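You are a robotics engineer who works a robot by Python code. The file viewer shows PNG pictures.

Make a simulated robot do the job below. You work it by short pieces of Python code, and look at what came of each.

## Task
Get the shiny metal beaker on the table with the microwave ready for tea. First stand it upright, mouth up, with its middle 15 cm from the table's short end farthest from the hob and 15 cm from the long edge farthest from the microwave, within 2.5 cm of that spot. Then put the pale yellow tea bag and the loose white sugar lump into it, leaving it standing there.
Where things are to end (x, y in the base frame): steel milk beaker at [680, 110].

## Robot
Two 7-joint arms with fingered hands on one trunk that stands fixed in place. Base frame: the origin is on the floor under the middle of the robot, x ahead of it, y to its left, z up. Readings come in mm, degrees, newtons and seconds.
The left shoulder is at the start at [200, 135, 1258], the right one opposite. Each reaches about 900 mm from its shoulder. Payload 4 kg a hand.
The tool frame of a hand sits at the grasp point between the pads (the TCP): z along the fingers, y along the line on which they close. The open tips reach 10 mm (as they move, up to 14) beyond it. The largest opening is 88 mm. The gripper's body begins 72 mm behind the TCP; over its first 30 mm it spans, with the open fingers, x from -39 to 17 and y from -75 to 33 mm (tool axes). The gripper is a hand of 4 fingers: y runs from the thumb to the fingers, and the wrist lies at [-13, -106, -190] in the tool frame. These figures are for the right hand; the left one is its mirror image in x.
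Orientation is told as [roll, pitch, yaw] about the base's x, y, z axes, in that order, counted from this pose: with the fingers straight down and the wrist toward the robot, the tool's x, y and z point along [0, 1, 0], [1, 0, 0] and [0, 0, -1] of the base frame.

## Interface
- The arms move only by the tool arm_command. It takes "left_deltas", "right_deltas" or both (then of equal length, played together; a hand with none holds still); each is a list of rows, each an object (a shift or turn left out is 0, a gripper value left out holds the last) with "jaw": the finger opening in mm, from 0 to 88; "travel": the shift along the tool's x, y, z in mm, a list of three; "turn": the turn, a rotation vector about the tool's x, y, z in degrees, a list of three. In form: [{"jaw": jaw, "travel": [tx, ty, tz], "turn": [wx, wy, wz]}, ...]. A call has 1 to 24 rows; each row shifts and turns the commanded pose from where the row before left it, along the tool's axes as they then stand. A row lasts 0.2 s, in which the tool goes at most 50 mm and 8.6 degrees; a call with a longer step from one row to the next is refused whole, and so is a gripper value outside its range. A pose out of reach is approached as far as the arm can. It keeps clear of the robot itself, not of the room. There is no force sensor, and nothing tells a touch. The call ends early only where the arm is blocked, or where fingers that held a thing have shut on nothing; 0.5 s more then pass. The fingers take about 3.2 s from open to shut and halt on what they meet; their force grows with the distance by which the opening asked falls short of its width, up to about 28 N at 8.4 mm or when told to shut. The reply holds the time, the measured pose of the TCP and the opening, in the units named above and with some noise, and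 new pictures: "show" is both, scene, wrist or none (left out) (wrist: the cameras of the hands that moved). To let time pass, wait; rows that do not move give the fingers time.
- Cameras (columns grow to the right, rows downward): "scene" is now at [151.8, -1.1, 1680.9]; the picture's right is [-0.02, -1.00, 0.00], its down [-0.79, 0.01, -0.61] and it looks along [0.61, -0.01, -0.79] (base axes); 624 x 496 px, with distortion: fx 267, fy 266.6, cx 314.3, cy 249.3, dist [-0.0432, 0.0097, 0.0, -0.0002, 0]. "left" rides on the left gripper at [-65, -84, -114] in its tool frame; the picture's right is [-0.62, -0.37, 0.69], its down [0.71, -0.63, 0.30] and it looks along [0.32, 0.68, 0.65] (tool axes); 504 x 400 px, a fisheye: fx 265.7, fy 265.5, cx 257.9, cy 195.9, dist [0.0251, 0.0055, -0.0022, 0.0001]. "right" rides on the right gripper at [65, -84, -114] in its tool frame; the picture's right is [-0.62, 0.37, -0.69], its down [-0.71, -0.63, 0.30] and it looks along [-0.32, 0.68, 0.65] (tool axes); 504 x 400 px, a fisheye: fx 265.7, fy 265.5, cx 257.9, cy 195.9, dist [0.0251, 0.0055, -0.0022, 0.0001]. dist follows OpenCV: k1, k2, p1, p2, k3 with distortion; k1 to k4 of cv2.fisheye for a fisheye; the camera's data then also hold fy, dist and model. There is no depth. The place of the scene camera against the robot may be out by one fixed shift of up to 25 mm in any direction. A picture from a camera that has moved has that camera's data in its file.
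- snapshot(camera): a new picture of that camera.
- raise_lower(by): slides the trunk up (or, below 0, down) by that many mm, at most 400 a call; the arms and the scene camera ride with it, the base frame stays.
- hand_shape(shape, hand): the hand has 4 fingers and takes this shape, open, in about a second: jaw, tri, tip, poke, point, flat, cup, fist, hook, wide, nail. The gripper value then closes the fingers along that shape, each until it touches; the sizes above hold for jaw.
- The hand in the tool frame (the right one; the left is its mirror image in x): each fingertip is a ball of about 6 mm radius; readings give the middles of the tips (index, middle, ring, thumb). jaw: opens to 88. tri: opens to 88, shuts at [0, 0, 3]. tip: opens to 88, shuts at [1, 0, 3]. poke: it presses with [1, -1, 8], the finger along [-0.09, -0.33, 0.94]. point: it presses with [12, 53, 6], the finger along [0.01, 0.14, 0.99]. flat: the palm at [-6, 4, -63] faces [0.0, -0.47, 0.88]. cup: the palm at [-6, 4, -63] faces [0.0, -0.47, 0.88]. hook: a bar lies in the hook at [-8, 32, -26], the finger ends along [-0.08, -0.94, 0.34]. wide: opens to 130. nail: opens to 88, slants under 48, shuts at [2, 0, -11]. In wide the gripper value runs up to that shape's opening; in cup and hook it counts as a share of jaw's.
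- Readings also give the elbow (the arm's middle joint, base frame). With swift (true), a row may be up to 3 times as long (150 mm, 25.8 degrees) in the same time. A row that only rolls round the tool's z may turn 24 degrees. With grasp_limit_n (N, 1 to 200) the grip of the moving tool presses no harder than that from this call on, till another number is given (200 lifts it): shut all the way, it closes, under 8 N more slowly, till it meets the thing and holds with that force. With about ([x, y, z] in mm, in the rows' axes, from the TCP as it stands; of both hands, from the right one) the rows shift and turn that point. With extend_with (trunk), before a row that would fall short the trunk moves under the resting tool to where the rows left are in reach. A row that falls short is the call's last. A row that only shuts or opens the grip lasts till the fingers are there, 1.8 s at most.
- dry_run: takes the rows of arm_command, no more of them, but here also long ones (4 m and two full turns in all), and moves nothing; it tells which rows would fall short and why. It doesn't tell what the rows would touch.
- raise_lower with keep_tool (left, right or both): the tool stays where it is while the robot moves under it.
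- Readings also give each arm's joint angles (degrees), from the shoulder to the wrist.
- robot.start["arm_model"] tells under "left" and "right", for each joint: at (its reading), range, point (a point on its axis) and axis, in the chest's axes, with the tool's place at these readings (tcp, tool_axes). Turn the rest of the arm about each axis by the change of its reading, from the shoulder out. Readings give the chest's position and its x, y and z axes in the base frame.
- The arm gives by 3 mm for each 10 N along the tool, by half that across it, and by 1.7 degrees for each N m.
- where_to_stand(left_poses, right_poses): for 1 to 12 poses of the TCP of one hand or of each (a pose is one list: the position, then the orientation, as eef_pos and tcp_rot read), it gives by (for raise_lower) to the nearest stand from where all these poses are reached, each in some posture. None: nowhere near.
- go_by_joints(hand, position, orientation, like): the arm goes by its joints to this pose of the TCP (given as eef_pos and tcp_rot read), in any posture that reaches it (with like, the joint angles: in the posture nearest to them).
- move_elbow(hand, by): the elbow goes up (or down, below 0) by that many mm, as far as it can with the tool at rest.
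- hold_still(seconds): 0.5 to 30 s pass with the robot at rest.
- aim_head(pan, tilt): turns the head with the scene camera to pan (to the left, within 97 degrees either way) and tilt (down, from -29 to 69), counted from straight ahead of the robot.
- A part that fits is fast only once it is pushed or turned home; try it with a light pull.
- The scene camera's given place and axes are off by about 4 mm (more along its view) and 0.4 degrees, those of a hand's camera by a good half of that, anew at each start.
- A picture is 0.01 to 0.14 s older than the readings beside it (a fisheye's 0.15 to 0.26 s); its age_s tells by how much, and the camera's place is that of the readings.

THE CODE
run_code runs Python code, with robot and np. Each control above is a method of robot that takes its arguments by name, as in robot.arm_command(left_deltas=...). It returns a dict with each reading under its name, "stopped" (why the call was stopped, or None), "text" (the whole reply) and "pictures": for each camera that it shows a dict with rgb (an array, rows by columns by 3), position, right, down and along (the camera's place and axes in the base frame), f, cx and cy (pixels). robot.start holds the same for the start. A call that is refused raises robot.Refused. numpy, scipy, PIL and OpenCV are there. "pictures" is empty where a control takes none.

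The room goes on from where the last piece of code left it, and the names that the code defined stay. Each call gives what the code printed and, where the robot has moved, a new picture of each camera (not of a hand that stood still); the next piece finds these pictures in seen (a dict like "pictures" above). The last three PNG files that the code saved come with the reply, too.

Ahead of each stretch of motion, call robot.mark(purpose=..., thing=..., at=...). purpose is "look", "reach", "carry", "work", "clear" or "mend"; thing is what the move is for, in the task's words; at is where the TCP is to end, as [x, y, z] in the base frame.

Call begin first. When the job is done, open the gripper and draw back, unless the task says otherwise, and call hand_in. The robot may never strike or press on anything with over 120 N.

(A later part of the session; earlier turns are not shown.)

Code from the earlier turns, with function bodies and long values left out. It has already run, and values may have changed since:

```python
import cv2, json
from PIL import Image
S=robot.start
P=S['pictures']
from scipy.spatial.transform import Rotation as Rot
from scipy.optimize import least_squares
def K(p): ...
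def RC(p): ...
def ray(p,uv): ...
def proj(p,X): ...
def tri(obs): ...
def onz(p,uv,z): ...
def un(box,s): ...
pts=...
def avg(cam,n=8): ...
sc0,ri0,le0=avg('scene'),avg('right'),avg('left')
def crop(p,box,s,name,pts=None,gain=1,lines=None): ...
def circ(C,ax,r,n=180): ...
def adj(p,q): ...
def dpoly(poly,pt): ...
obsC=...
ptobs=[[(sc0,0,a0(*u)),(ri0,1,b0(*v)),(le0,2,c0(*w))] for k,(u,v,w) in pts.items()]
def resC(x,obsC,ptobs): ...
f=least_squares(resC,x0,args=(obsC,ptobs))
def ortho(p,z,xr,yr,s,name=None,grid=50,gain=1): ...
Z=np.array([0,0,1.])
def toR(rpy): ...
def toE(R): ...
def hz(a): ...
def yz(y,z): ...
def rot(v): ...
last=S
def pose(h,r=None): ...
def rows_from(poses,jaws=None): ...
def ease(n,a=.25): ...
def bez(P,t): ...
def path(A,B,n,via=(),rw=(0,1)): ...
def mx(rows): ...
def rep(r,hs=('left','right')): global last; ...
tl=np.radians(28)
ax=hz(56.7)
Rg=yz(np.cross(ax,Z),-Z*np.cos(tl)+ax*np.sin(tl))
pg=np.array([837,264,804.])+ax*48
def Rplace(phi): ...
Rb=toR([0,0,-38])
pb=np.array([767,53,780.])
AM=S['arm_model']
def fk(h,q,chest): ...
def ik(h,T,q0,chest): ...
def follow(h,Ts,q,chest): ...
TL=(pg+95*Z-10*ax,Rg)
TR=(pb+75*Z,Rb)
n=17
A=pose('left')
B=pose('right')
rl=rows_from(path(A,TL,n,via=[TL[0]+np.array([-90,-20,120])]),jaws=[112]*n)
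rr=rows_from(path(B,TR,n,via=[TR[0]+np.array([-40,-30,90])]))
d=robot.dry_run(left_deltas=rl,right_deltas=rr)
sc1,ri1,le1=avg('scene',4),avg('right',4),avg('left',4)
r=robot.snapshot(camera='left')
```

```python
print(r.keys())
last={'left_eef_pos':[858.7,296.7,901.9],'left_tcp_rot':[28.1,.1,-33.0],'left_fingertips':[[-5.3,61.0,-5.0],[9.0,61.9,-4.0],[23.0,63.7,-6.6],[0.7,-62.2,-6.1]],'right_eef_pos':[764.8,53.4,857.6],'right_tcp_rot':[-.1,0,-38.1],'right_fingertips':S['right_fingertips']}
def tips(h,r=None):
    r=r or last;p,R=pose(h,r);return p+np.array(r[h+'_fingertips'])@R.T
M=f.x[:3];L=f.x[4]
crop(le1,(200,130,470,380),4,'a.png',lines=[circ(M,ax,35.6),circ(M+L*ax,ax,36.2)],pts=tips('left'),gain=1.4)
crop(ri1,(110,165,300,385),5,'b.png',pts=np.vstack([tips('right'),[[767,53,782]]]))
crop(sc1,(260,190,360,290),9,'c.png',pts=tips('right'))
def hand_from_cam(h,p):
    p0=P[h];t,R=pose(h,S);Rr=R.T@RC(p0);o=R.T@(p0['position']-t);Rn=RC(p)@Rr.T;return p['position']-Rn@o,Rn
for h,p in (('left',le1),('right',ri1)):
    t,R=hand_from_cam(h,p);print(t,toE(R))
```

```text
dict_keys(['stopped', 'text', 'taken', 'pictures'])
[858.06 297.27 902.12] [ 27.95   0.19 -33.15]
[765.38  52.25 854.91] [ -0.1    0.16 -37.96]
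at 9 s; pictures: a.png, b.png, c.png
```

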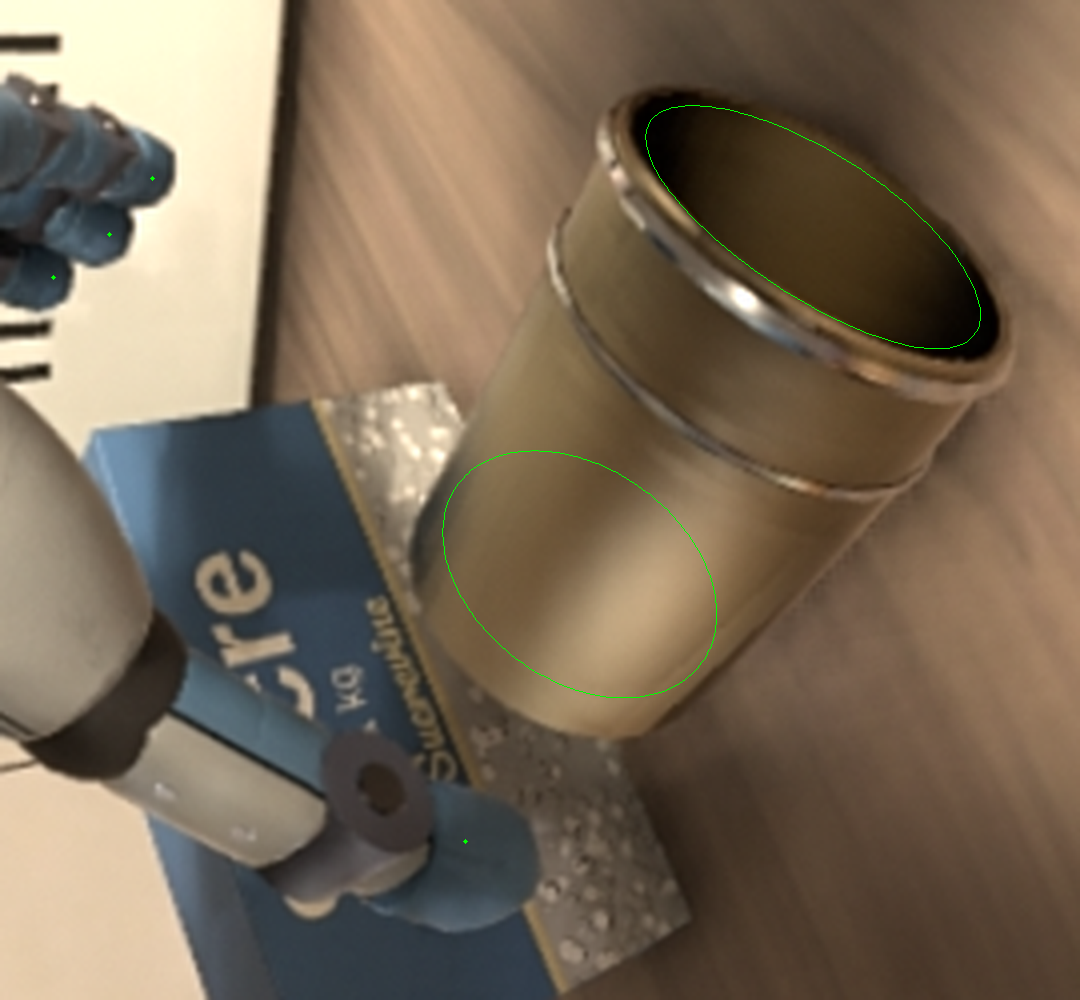

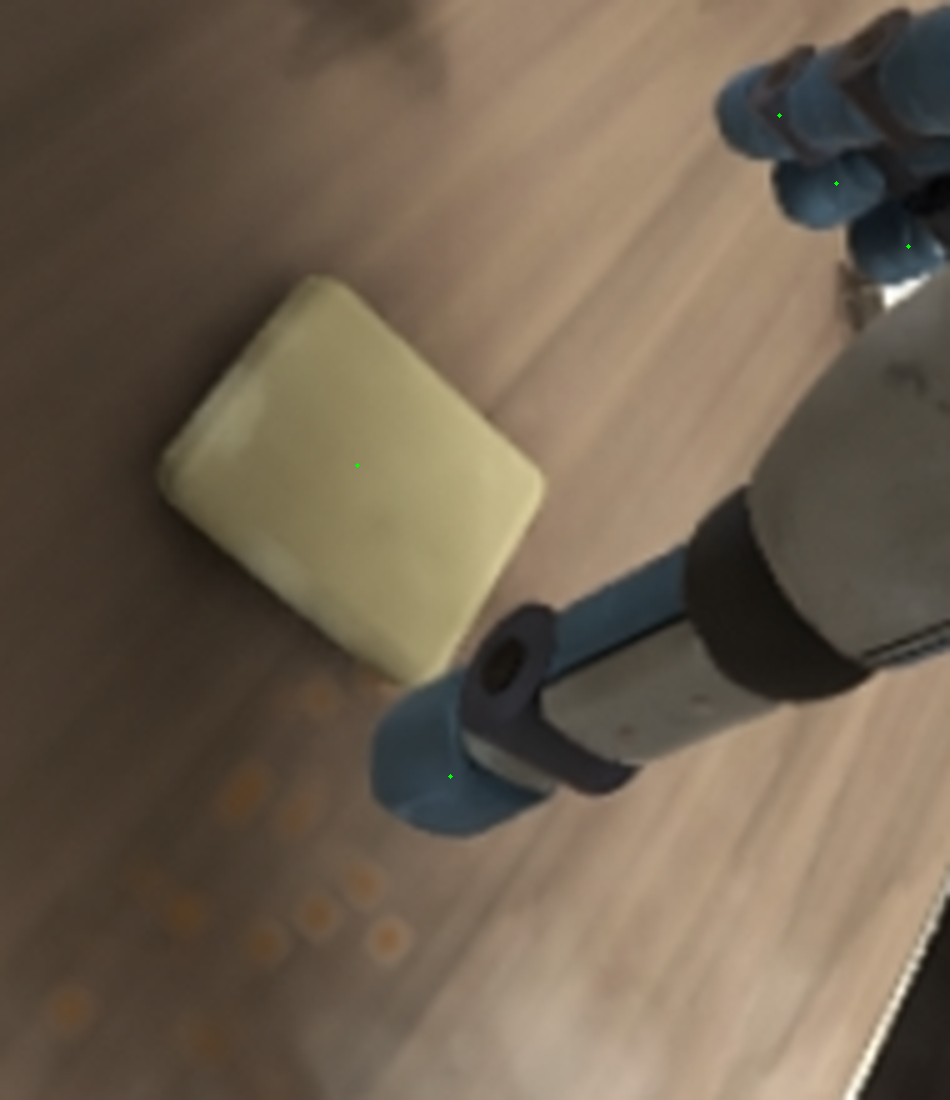

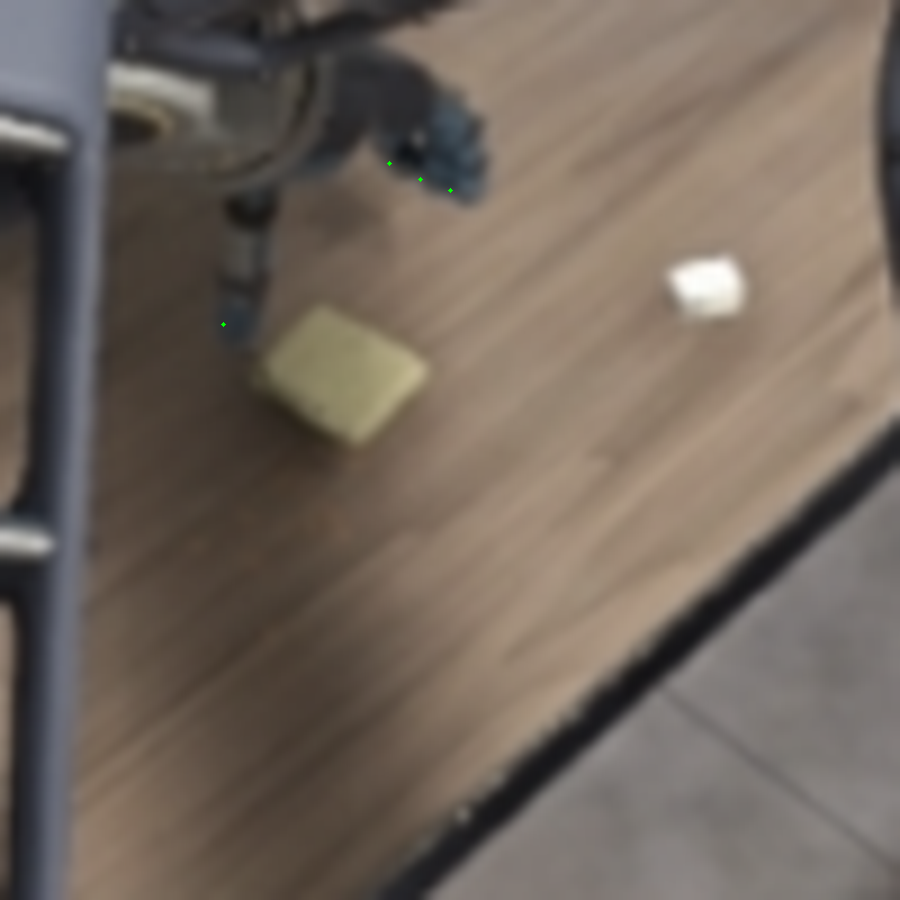

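```python
d_=un((200,130),4);e_=un((110,165),5);g_=un((260,190),9)
views=[sc0,ri0,le0,sc1,ri1,le1]
obs2=obsC+[(le1,5,dict(mouth=[d_(*x) for x in [(632,125),(670,97),(760,110),(880,170),(970,260),(999,325),(950,361),(850,333),(750,272),(660,185)]],base=[d_(*x) for x in [(412,560),(425,630),(480,692),(550,729),(620,738),(660,722)]],side=[d_(*x) for x in [(530,315),(470,415),(430,492),(860,532),(780,612),(700,688)]]))]
pt2=[list(o) for o in ptobs]
pt2[0]+=[(sc1,3,g_(343,374)),(ri1,4,e_(357,470))]
pt2[1]+=[(sc1,3,g_(707,288))]
pt2[3]+=[(le1,5,np.array([276,48.5]))]
pt2[4]+=[(le1,5,d_(692,918))]
pt2[5]+=[(le1,5,d_(442,381))]
pt2[8]+=[(le1,5,d_(93,432))]
def camsq(x):
    qm=x[:18].reshape(3,6);qv=x[18:54].reshape(6,6)
    pr=np.r_[(qm/np.array([[12,12,12,.3,.3,.3],[2,2,3,.2,.2,.2],[2,2,3,.2,.2,.2]])).ravel(),(qv/np.array([1,1,1,.1,.1,.1])).ravel()]*.5
    return [adj(p,qm[i%3]+qv[i]) for i,p in enumerate(views)],pr
def res2(x):
    M=x[:3];az=np.radians(x[3]);L,r1,r2=x[4:7];ax=np.array([np.cos(az),np.sin(az),x[7]]);ax/=np.linalg.norm(ax)
    C,pr=camsq(x[8:]);res=[(x[7]+0.02)/0.02*.5]
    for _,i,o in obs2:
        p=C[i];pm=proj(p,circ(M,ax,r1));pb=proj(p,circ(M+L*ax,ax,r2))
        res+=[dpoly(pm,t) for t in o['mouth']]+[dpoly(pb,t) for t in o['base']]
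        for t in o['side']:
            oo,d=ray(p,t);n=np.cross(d,ax);n/=np.linalg.norm(n);res.append((abs((M-oo)@n)-r2)/np.linalg.norm(M+L/2*ax-oo)*266)
    for ob in pt2:
        X,e=tri([(C[i],uv) for p,i,uv in ob]);res+=list(np.ravel(e))
    return np.r_[res,pr]
def tri(obs):
    w=np.ones(len(obs));rs=[ray(p,uv) for p,uv in obs]
    for it in range(2):
        A=np.zeros((3,3));b=np.zeros(3)
        for (o,d),ww in zip(rs,w):
            M=(np.eye(3)-np.outer(d,d))*ww;A+=M;b+=M@o
        X=np.linalg.solve(A,b);w=[1e5/np.sum((X-o)**2) for o,d in rs]
    return X,[proj(p,X)[0]-uv for p,uv in obs]
f2=least_squares(res2,np.r_[f.x[:8],np.zeros(54)],max_nfev=12,x_scale='jac');print(f2.x[:8],f2.x[8:].reshape(-1,6),np.std(f2.fun))
C,_=camsq(f2.x[8:])
for k,ob in zip(pts,pt2): print(k,tri([(C[i],uv) for p,i,uv in ob]))
M=f2.x[:3];L=f2.x[4];axb=hz(f2.x[3])+f2.x[7]*Z
crop(C[5],(200,130,470,380),4,'a.png',lines=[circ(M,axb,f2.x[5]),circ(M+2*axb,axb,f2.x[5]+4),circ(M+L*axb,axb,f2.x[6])],gain=1.4)
Image.fromarray(np.vstack([np.hstack([ortho(C[i],775,(660,820),(0,130),4,grid=20,gain=1.3) for i in row]) for row in ((1,2),(3,4))])).save('b.png')
```

```text
[825.78 261.52 820.33  56.39 100.47  34.25  35.71   0.01] [[-7.39 -3.48  2.7  -0.1  -0.05  0.11]
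 [ 1.36 -0.72 -4.01  0.18  0.02  0.09]
 [ 1.69 -0.91  3.59 -0.12  0.03  0.01]
 [-0.07  0.01  0.05 -0.02 -0.01  0.01]
 [ 0.23 -0.45 -0.41  0.06  0.    0.03]
 [ 0.17  0.05  0.14 -0.02  0.04 -0.02]
 [ 0.01 -0.03 -0.03  0.01  0.   -0.  ]
 [ 0.11  0.27 -0.03 -0.01  0.   -0.  ]
 [ 0.26 -0.27  0.26 -0.01 -0.03  0.02]] 0.32078696546799534
bag (array([765.84,  55.02, 786.05]), [array([0.04, 0.22]), array([0.43, 0.04]), array([-0.28,  0.25]), array([-0.11,  0.06]), array([0.02, 0.05])])
lump (array([803.49, -87.73, 792.01]), [array([-0.06,  0.  ]), array([-0.05,  0.04]), array([-0.03,  0.05]), array([ 0.12, -0.09])])
mouth (array([827.25, 263.09, 820.29]), [array([ 0.02, -0.02]), array([-0.13,  0.17]), array([-0.17, -0.09])])
mw (array([1025.66,   95.48,  798.45]), [array([-0.32, -0.01]), array([0.01, 0.19]), array([ 0.27, -0.09]), array([-0.1 ,  0.08])])
boxBL (array([860.15, 442.7 , 782.77]), [array([0.17, 0.04]), array([-0.51,  0.08]), array([0.7 , 0.42]), array([-0.46, -0.06])])
boxBR (array([983.63, 325.75, 779.53]), [array([0.09, 0.77]), array([0.79, 0.51]), array([0.42, 0.24]), array([-0.29,  0.35])])
boxTLback (array([891.15, 473.42, 895.39]), [array([ 0.33, -0.36]), array([-0.09, -0.06]), array([0.07, 0.21])])
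boxTRback (array([1009.53,  360.87,  895.36]), [array([-0.15, -0.45]), array([-0.02, -0.1 ]), array([0.36, 0.1 ])])
boxTRfront (array([977.57, 323.6 , 891.67]), [array([0.16, 0.26]), array([-0.45,  0.25]), array([-0.69, -0.18]), array([ 0.01, -0.1 ])])
at 9 s; pictures: a.png, b.png
```

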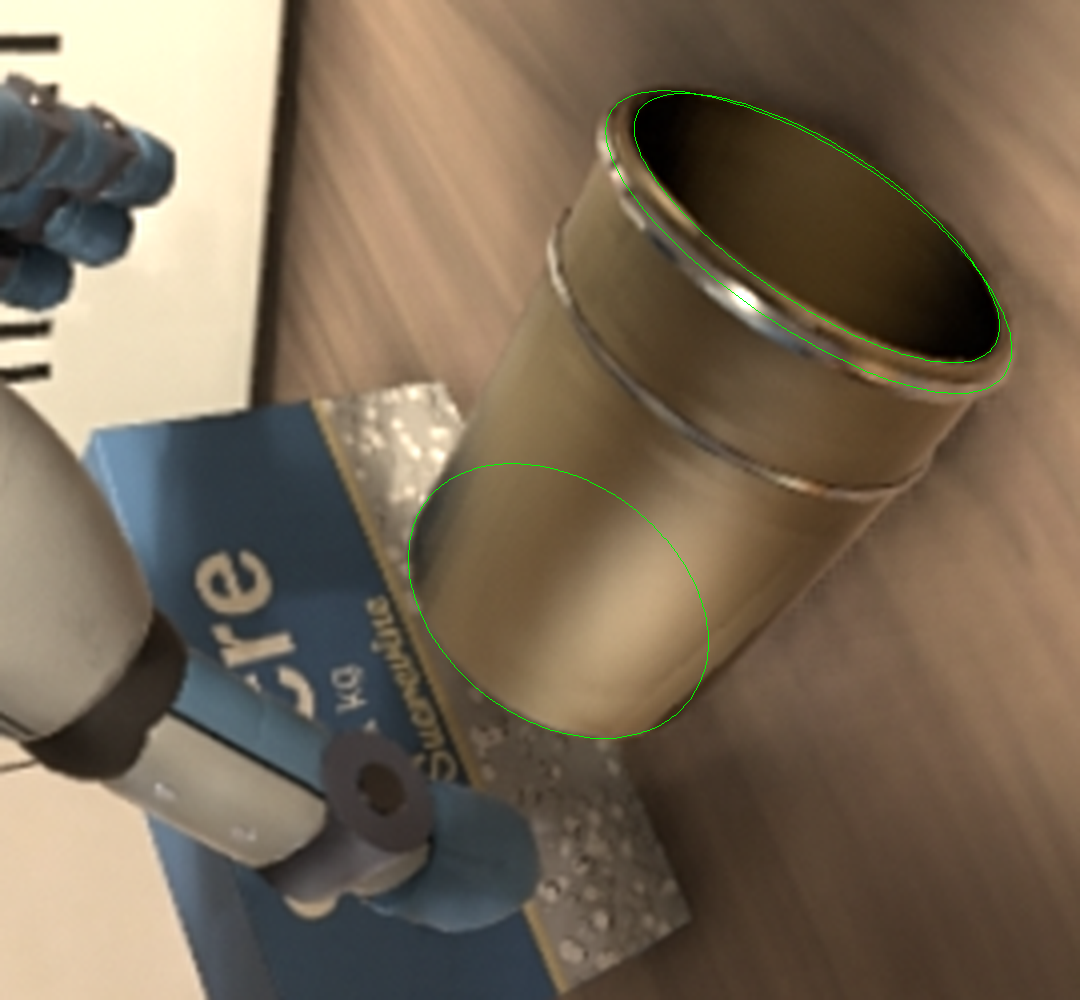

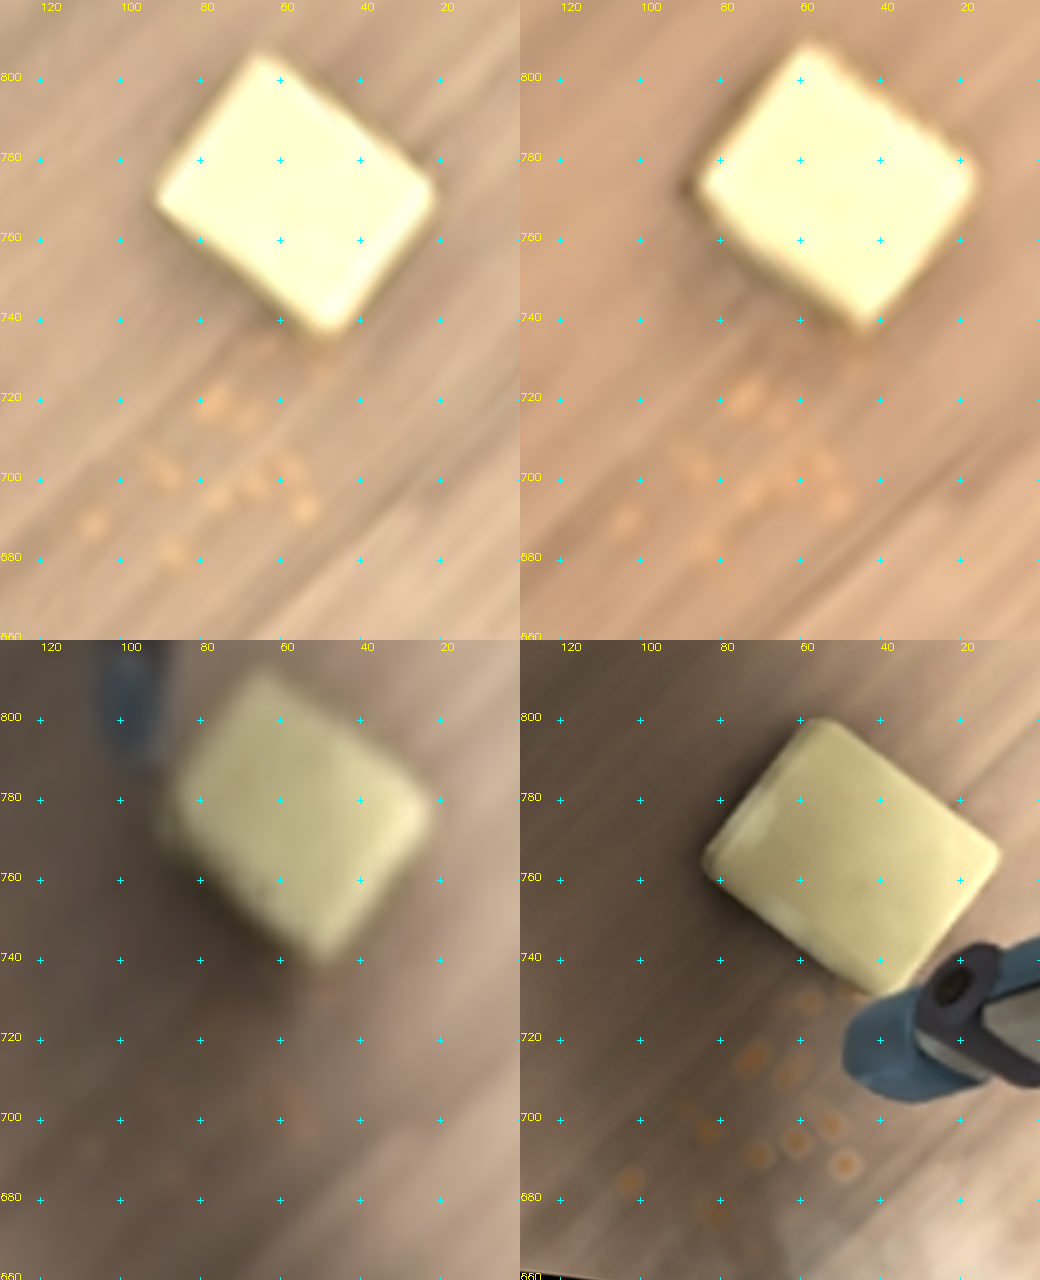

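```python
def oc(u,v,z=775,xr=820,yr=130,s=4): return np.array([xr-(v%640)/s,yr-(u%520)/s,z])
for t in [((306,509),(835,503),(845,1165)),((93,525),(625,520),(631,1182)),((171,552),(707,547),(716,1215)),((217,498),(750,495),(759,1156)),((213,405),(745,400),(752,1058))]:
    print(tri([(C[i],proj(C[i],oc(*u))[0]) for i,u in zip((1,2,4),t)]))
crop(C[4],(135,212,227,308),11,'a.png',gain=1.3)
crop(C[1],(112,152,148,188),24,'b.png')
crop(C[2],(373,115,409,151),24,'c.png')
```

```text
(array([690.4 ,  52.51, 781.84]), [array([ 0.33, -0.04]), array([ 0.07, -0.04]), array([-0.09,  0.08])])
(array([686.35, 104.32, 782.13]), [array([0.56, 0.21]), array([ 0.03, -0.15]), array([-0.2 ,  0.12])])
(array([678.95,  84.55, 783.98]), [array([0.66, 0.27]), array([-0.09, -0.16]), array([-0.22,  0.16])])
(array([692.71,  73.66, 782.59]), [array([0.52, 0.22]), array([-0.12, -0.2 ]), array([-0.18,  0.14])])
(array([716.21,  74.99, 781.86]), [array([0.49, 0.1 ]), array([-0.07, -0.05]), array([-0.13,  0.11])])
at 9 s; pictures: a.png, b.png, c.png
```

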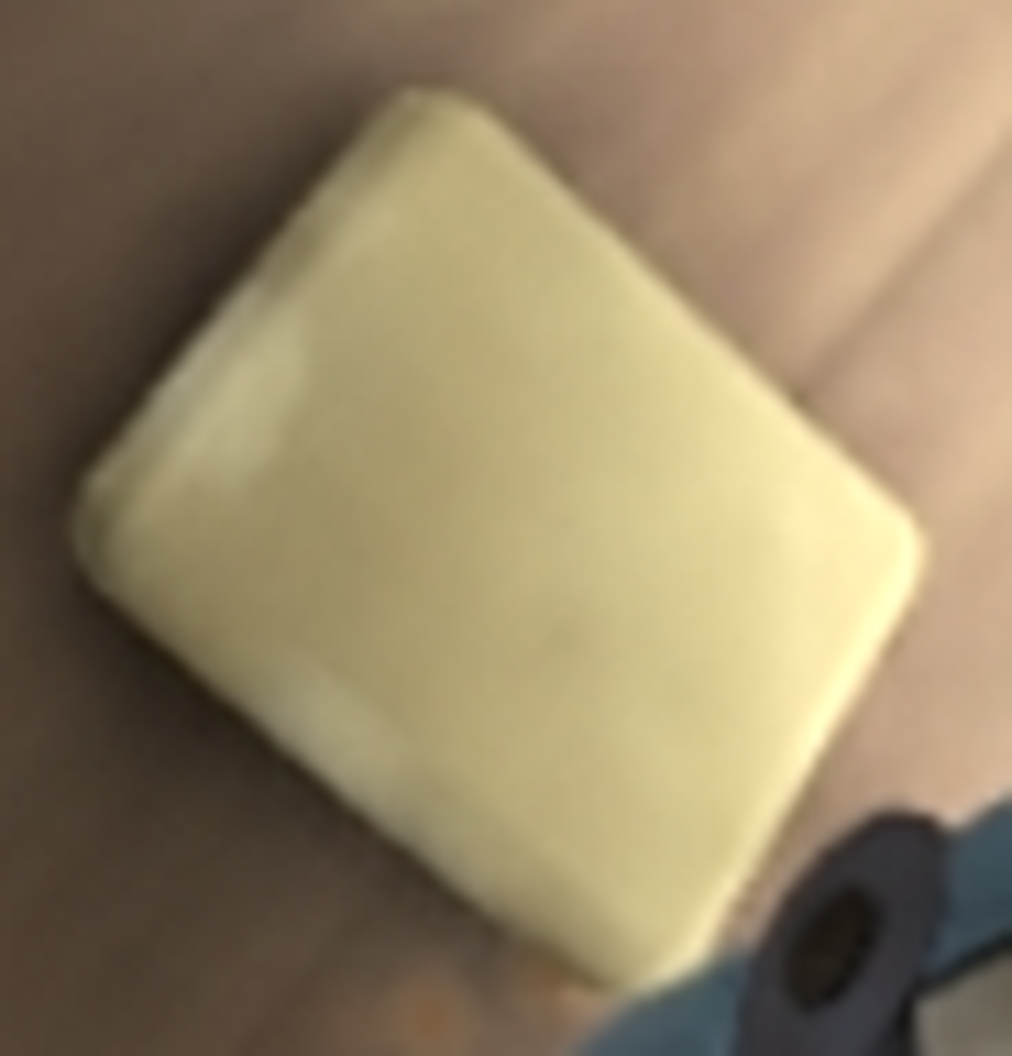

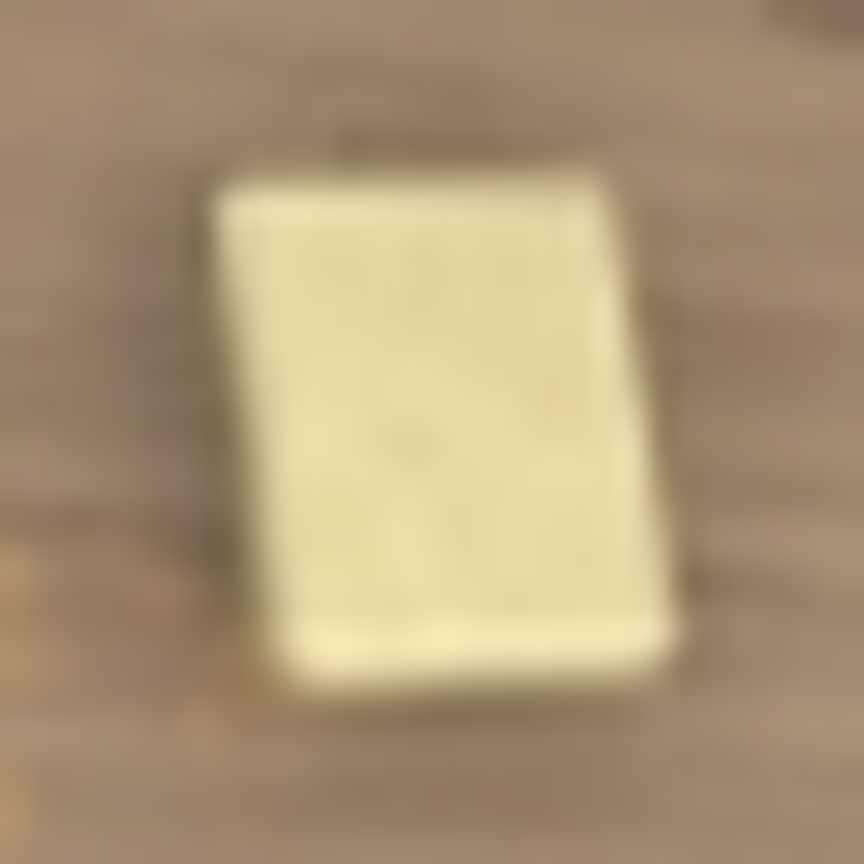

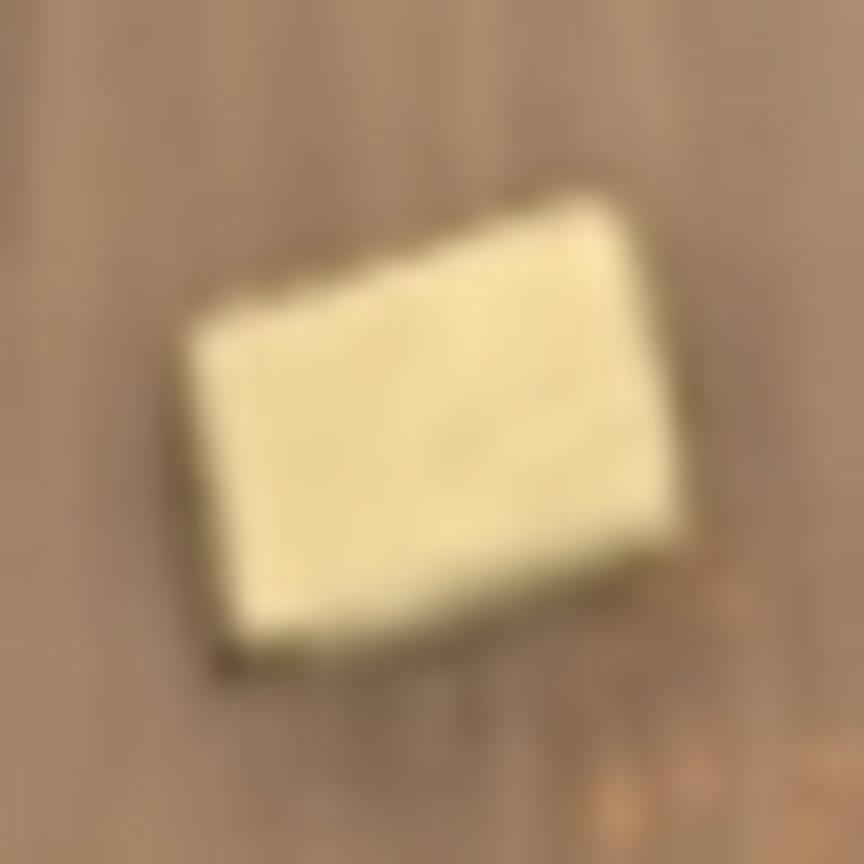

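```python
from scipy.spatial import ConvexHull
ZT=782.
a=un((135,212),11);b=un((112,152),24);c=un((373,115),24)
ob=[(4,[a(*x) for x in [(130,445),(330,180),(560,172),(850,452),(885,640),(760,850),(170,655),(520,930)]]),
(1,[b(*x) for x in [(280,175),(540,166),(632,260),(682,560),(600,690),(360,698),(232,560),(200,260)]]),
(2,[c(*x) for x in [(260,290),(520,200),(655,270),(695,480),(600,596),(340,672),(190,580),(165,400)]])]
def boxpts(x):
    u=hz(x[2]);v=hz(x[2]+90);return np.array([[x[0],x[1],ZT]+i*x[3]/2*u+j*x[4]/2*v+k*x[5]*Z for i in(-1,1) for j in(-1,1) for k in(0,1)])
def hull(p,X):
    uv=proj(p,X);h=ConvexHull(uv).vertices;return uv[np.r_[h,h[0]]]
fb=least_squares(lambda x:[dpoly(hull(C[i],boxpts(x)),t) for i,ts in ob for t in ts],[766,55,52,52,40,8]);print(fb.x,np.std(fb.fun))
print('spot on top',tri([(C[4],a(562,640)),(C[1],b(408,443)),(C[2],c(462,443))]))
```

```text
[763.6   55.01  53.03  52.72  43.41  10.71] 0.5210838822053713
spot on top (array([756.28,  55.43, 793.79]), [array([0.02, 0.02]), array([0.2 , 0.07]), array([-0.15,  0.25])])
at 9 s; pictures: none, as the robot has not moved
```

```python
ax=hz(56.4);Rg=yz(np.cross(ax,Z),-Z*np.cos(tl)+ax*np.sin(tl));pg=np.array([825.8,261.5,819.5])+45*ax
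Rb=toR([0,0,-37]);pb=np.array([763.6,55,798.])+7*Rb[:,0]
robot.mark(purpose='reach',thing='shiny metal beaker (left hand); pale yellow tea bag (right hand)',at=[float(v) for v in pg])
rep(robot.hand_shape(shape='tri',hand='right'))
n=8
rl=rows_from(path(pose('left'),(pg,Rg),n),jaws=[100]*n)
rr=rows_from(path(pose('right'),(pb,Rb),n),jaws=[57]*n)
rep(robot.arm_command(left_deltas=rl,right_deltas=rr));print(pg,pb);print(tips('left'),tips('right'))
```

```text
stopped None t 9.5 chest [203.2, -0.4, 1056.8]
left [858.6, 296.7, 901.4] [28.1, 0.1, -33.0] 111.6 [[-5.3, 61.0, -5.0], [9.0, 61.9, -4.0], [23.0, 63.7, -6.6], [0.7, -62.2, -6.1]] [-9.2, 55.5, -41.7, 86.4, 102.6, 36.2, -132.9] [511.0, 110.3, 1238.5]
right [764.8, 53.3, 857.3] [-0.1, 0.0, -38.1] 86.1 [[7.2, 48.9, 1.6], [-7.4, 49.4, 3.1], [-20.6, -6.2, -41.8], [0.3, -50.0, 1.1]] [-0.6, 57.1, 41.8, 90.7, -87.7, 63.9, 121.3] [516.3, -107.3, 1229.9]
stopped None t 11.5 chest [203.2, -0.4, 1057.0]
left [849.5, 297.6, 818.2] [28.0, 0.2, -33.6] 101.0 [[-4.2, 54.8, -1.8], [9.0, 56.0, 0.1], [22.8, 57.2, -3.3], [-0.2, -56.5, -1.6]] [-7.4, 63.6, -38.5, 87.5, 118.0, 37.1, -147.6] [534.5, 114.9, 1193.9]
right [770.3, 60.7, 797.0] [0.2, -0.1, -37.0] 57.2 [[7.6, 34.4, 4.5], [-7.2, 33.8, 3.2], [-20.6, -6.7, -46.3], [0.3, -35.3, 2.8]] [-3.1, 64.0, 39.1, 88.1, -93.4, 61.9, 125.5] [537.3, -94.2, 1188.4]
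[850.7  298.98 819.5 ] [767.81  60.59 798.  ]
[[892.62 263.48 817.63]
 [900.58 273.26 822.14]
 [907.47 281.4  831.62]
 [801.93 328.09 819.72]] [[802.36  46.08 792.59]
 [792.97  34.61 793.83]
 [752.39  48.2  843.22]
 [742.3   82.19 794.14]]
at 12 s; pictures: scene, right, left
```

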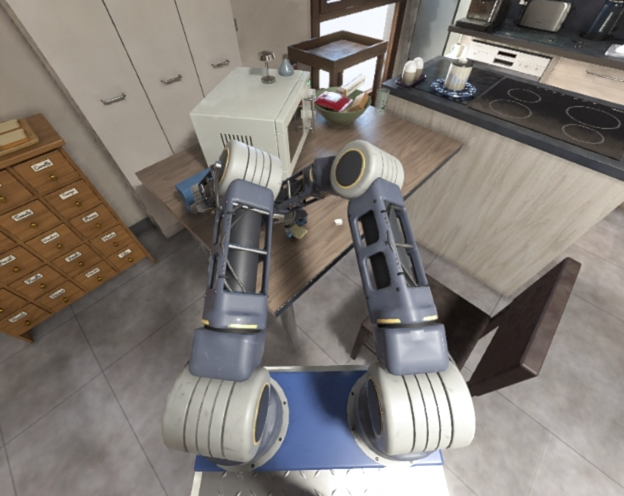

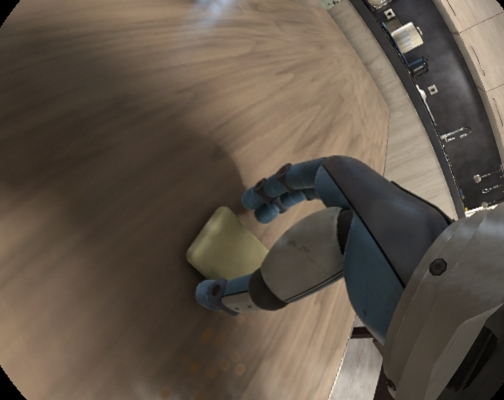

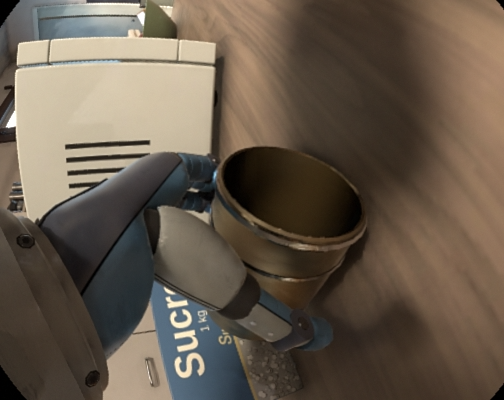

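```python
QM=f2.x[8:26].reshape(3,6)
def cam(k,p=None): return adj(p or seen[k],QM[['scene','right','left'].index(k)])
ri2=cam('right');le2=cam('left')
crop(le2,(170,120,400,370),4,'a.png',lines=[circ(M,axb,34.2),circ(M+L*axb,axb,35.7)],pts=tips('left'),gain=1.5)
crop(ri2,(150,170,310,400),5,'b.png',pts=np.vstack([boxpts(fb.x),tips('right'),[[690.4,52.5,782],[692.7,73.7,782],[716.2,75,782]]]),gain=1.6)
```

```text
at 12 s; pictures: a.png, b.png
```

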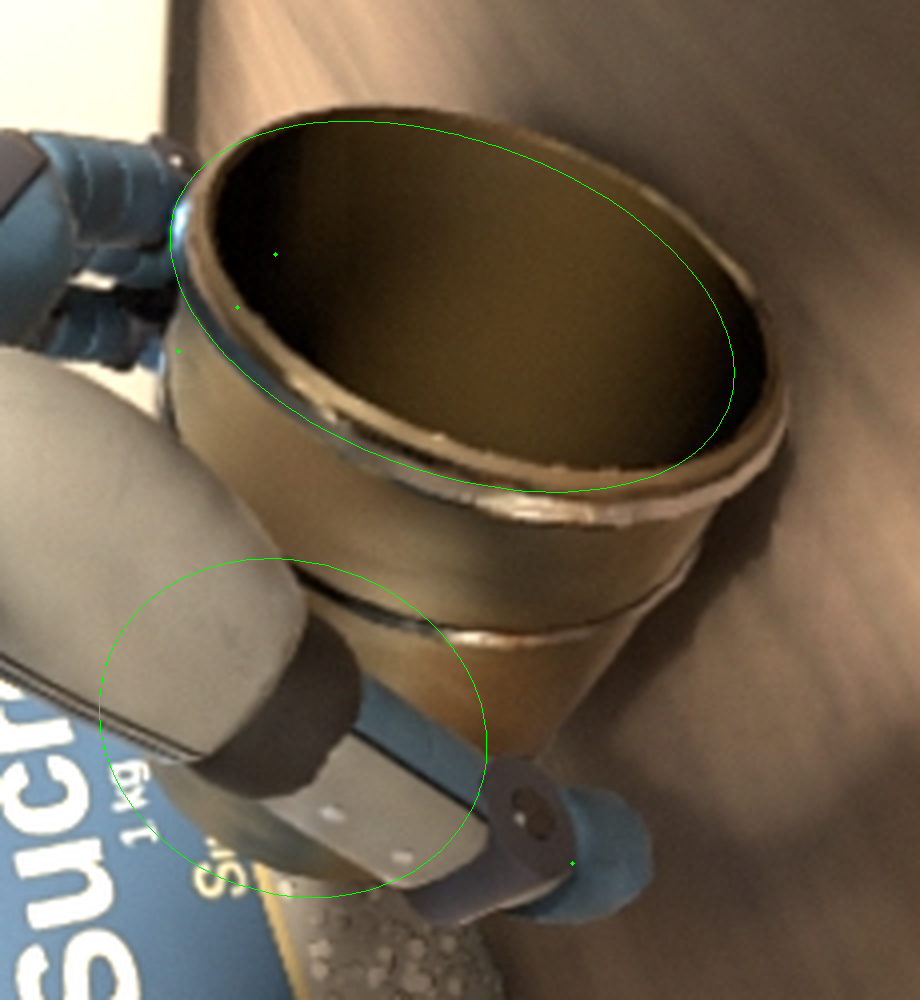

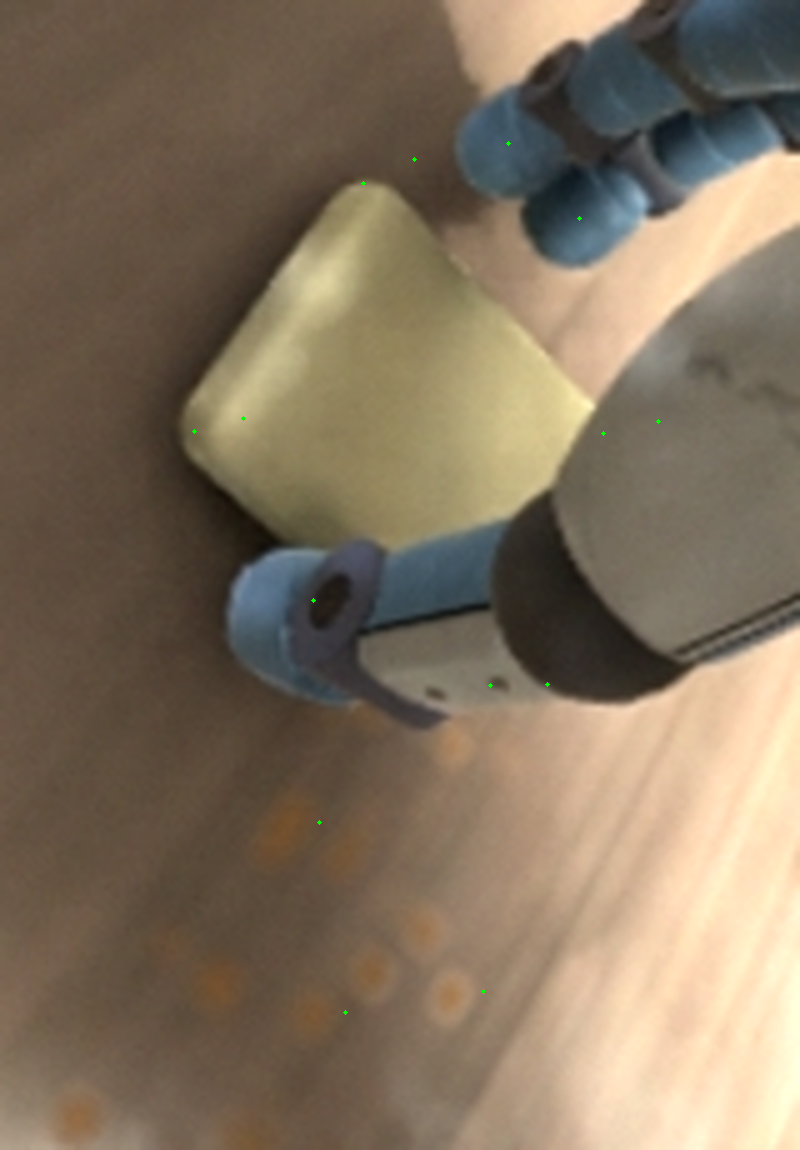

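```python
ri2=cam('right',avg('right',4));le2=cam('left',avg('left',4))
print(ri2['position'],cam('right')['position'],le2['position'],cam('left')['position'])
crop(le2,(170,120,400,370),4,'a.png',lines=[circ(M,axb,34.2),circ(M+L*axb,axb,35.7)],gain=1.5)
crop(ri2,(150,170,310,400),5,'b.png',pts=np.vstack([boxpts(fb.x),[[690.4,52.5,782],[692.7,73.7,782],[716.2,75,782]]]),gain=1.6)
a=un((150,170),5)
for u,v in [((450,997),(388,939)),((313,1017),(264,943)),((78,1118),(68,1011)),((282,831),(243,795)),((372,972),(317,915))]:
    print(tri([(ri2,a(*u)),(C[4],e_(*v))]),onz(ri2,a(*u),782),onz(C[4],e_(*v),782))
```

```text
[739.16 165.16 914.48] [739.16 165.16 914.48] [720.48 250.65 885.08] [720.48 250.65 885.08]
(array([685.42,  43.66, 764.69]), [array([ 0.21, -0.96]), array([-0.3 ,  1.15])]) [691.04  57.93 782.  ] [690.68  52.55 782.  ]
(array([688.04,  67.03, 765.44]), [array([ 0.31, -1.08]), array([-0.45,  1.34])]) [693.11  78.22 782.  ] [693.02  73.6  782.  ]
(array([680.64, 100.21, 763.72]), [array([ 0.37, -0.73]), array([-0.52,  0.92])]) [687.37 108.34 782.  ] [686.28 104.59 782.  ]
(array([712.59,  66.15, 760.22]), [array([ 0.11, -0.76]), array([-0.17,  0.97])]) [715.9   80.25 782.  ] [715.93  75.08 782.  ]
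(array([691.6 ,  56.14, 763.97]), [array([ 0.15, -0.71]), array([-0.23,  0.87])]) [696.88  69.36 782.  ] [696.26  64.43 782.  ]
at 12 s; pictures: a.png, b.png
```

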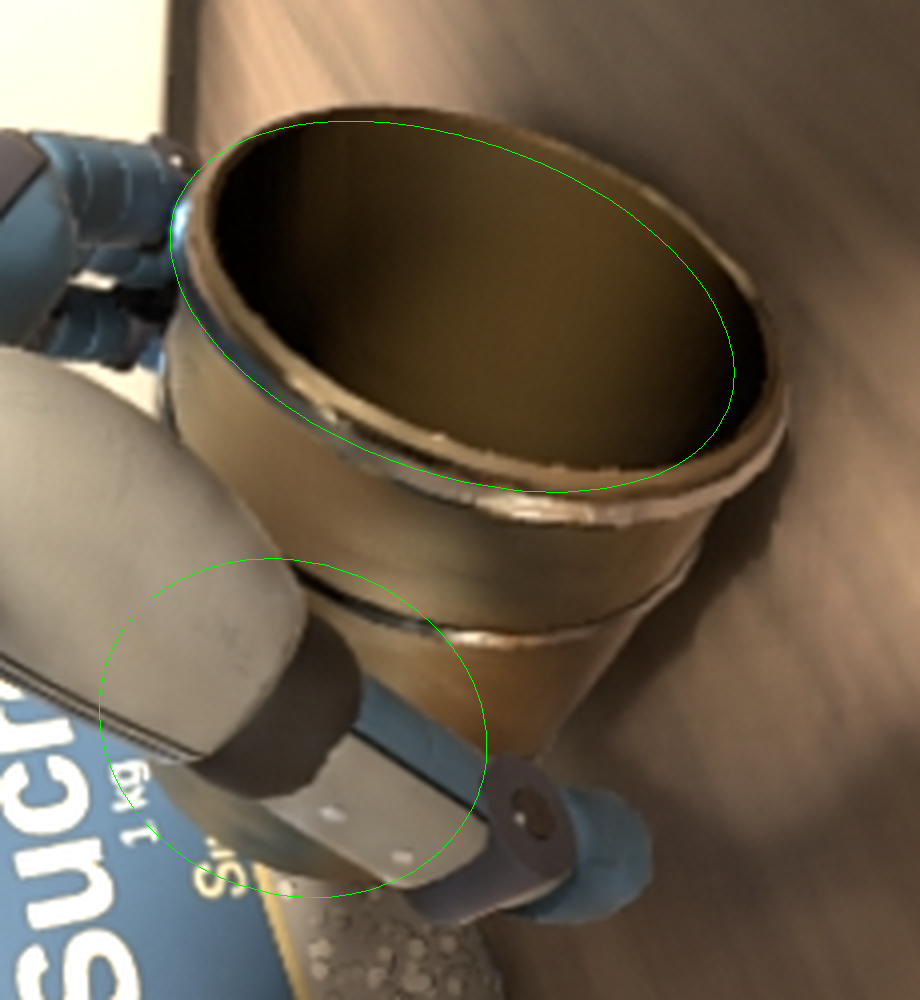

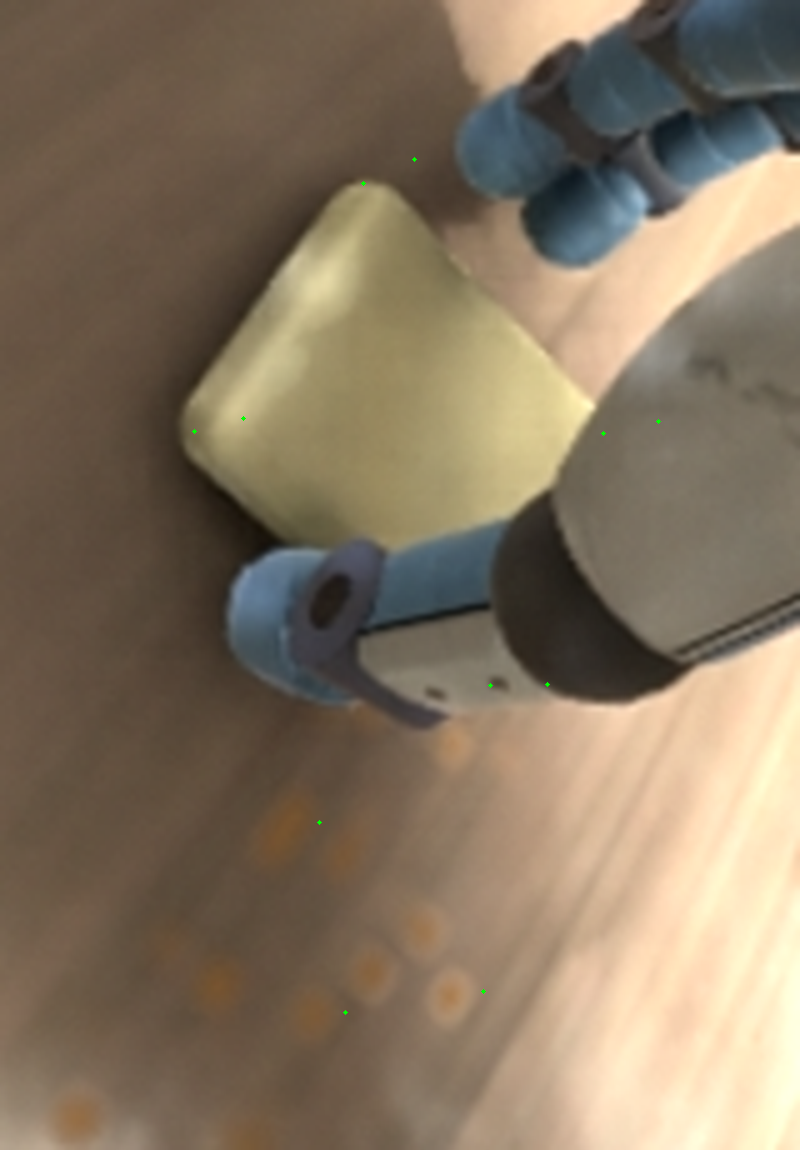

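```python
ri2r=avg('right',4);le2r=avg('left',4);sc2r=avg('scene',4)
for h,ps,ts in (('right',[ri0,ri1,ri2r],[pose('right',S),(np.array([764.8,53.4,857.6]),toR([-.1,0,-38.1])),pose('right')]),('left',[le0,le1,le2r],[pose('left',S),(np.array([858.7,296.7,901.9]),toR([28.1,.1,-33.])),pose('left')])):
    for p,(t,R) in zip(ps,ts): print(h,p['position'],R.T@(p['position']-t),(R.T@RC(p)).T.ravel().round(3)*100)
    q=last[h+'_joint angles'];print(fk(h,q,np.array(last['chest position']))[0],last[h+'_eef_pos'])
print(fk('right',[-0.6,57.1,41.8,90.7,-87.7,63.9,121.3],np.array([203.2,-.4,1056.8]))[0],fk('left',[-9.2,55.5,-41.7,86.4,102.6,36.2,-132.9],np.array([203.2,-.4,1056.8]))[0],last['chest axes'])
def hp(im):
    g=np.log(im.astype(np.float32).mean(2)+5);return np.clip(128+(cv2.GaussianBlur(g,(0,0),1.5)-cv2.GaussianBlur(g,(0,0),14))*1100,0,255).astype(np.uint8)
Image.fromarray(np.vstack([np.hstack([hp(ortho(p,782,(620,1020),(-200,250),1.4,grid=5000)) for p in row]) for row in ((C[1],C[4],ri2),(C[2],C[5],le2))])).save('a.png')
```

```text
right [ 425.5    6.  1376.5] [  64.04  -83.39 -115.47] [-62.   36.8 -69.3 -71.4 -63.   30.5 -32.4  68.4  65.4]
right [739.4 154.  970.5] [  63.3   -82.06 -113.01] [-61.9  37.2 -69.2 -71.6 -62.9  30.3 -32.2  68.3  65.6]
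right [740.  163.3 910.7] [  64.1   -85.75 -113.63] [-61.7  36.7 -69.6 -71.5 -63.1  30.2 -32.8  68.4  65.2]
[770.15  60.75 799.52] [770.3, 60.7, 797.0]
left [ 341.9  188.3 1414.3] [ -65.5   -84.2  -114.79] [-61.9 -36.7  69.4  71.4 -63.1  30.4  32.6  68.3  65.3]
left [726.7 249.7 973.1] [ -64.72  -85.23 -115.1 ] [-62.  -36.9  69.2  71.5 -62.9  30.5  32.2  68.4  65.4]
left [717.9 251.1 888.2] [ -65.77  -84.12 -113.92] [-62.  -36.9  69.3  71.5 -63.   30.4  32.4  68.3  65.4]
[849.76 296.55 818.64] [849.5, 297.6, 818.2]
[765.53  51.87 857.88] [858.41 295.45 903.11] [[1.0, 0.0, -0.0019], [0.0, 1.0, -0.0002], [0.0019, 0.0002, 1.0]]
at 12 s; pictures: a.png
```

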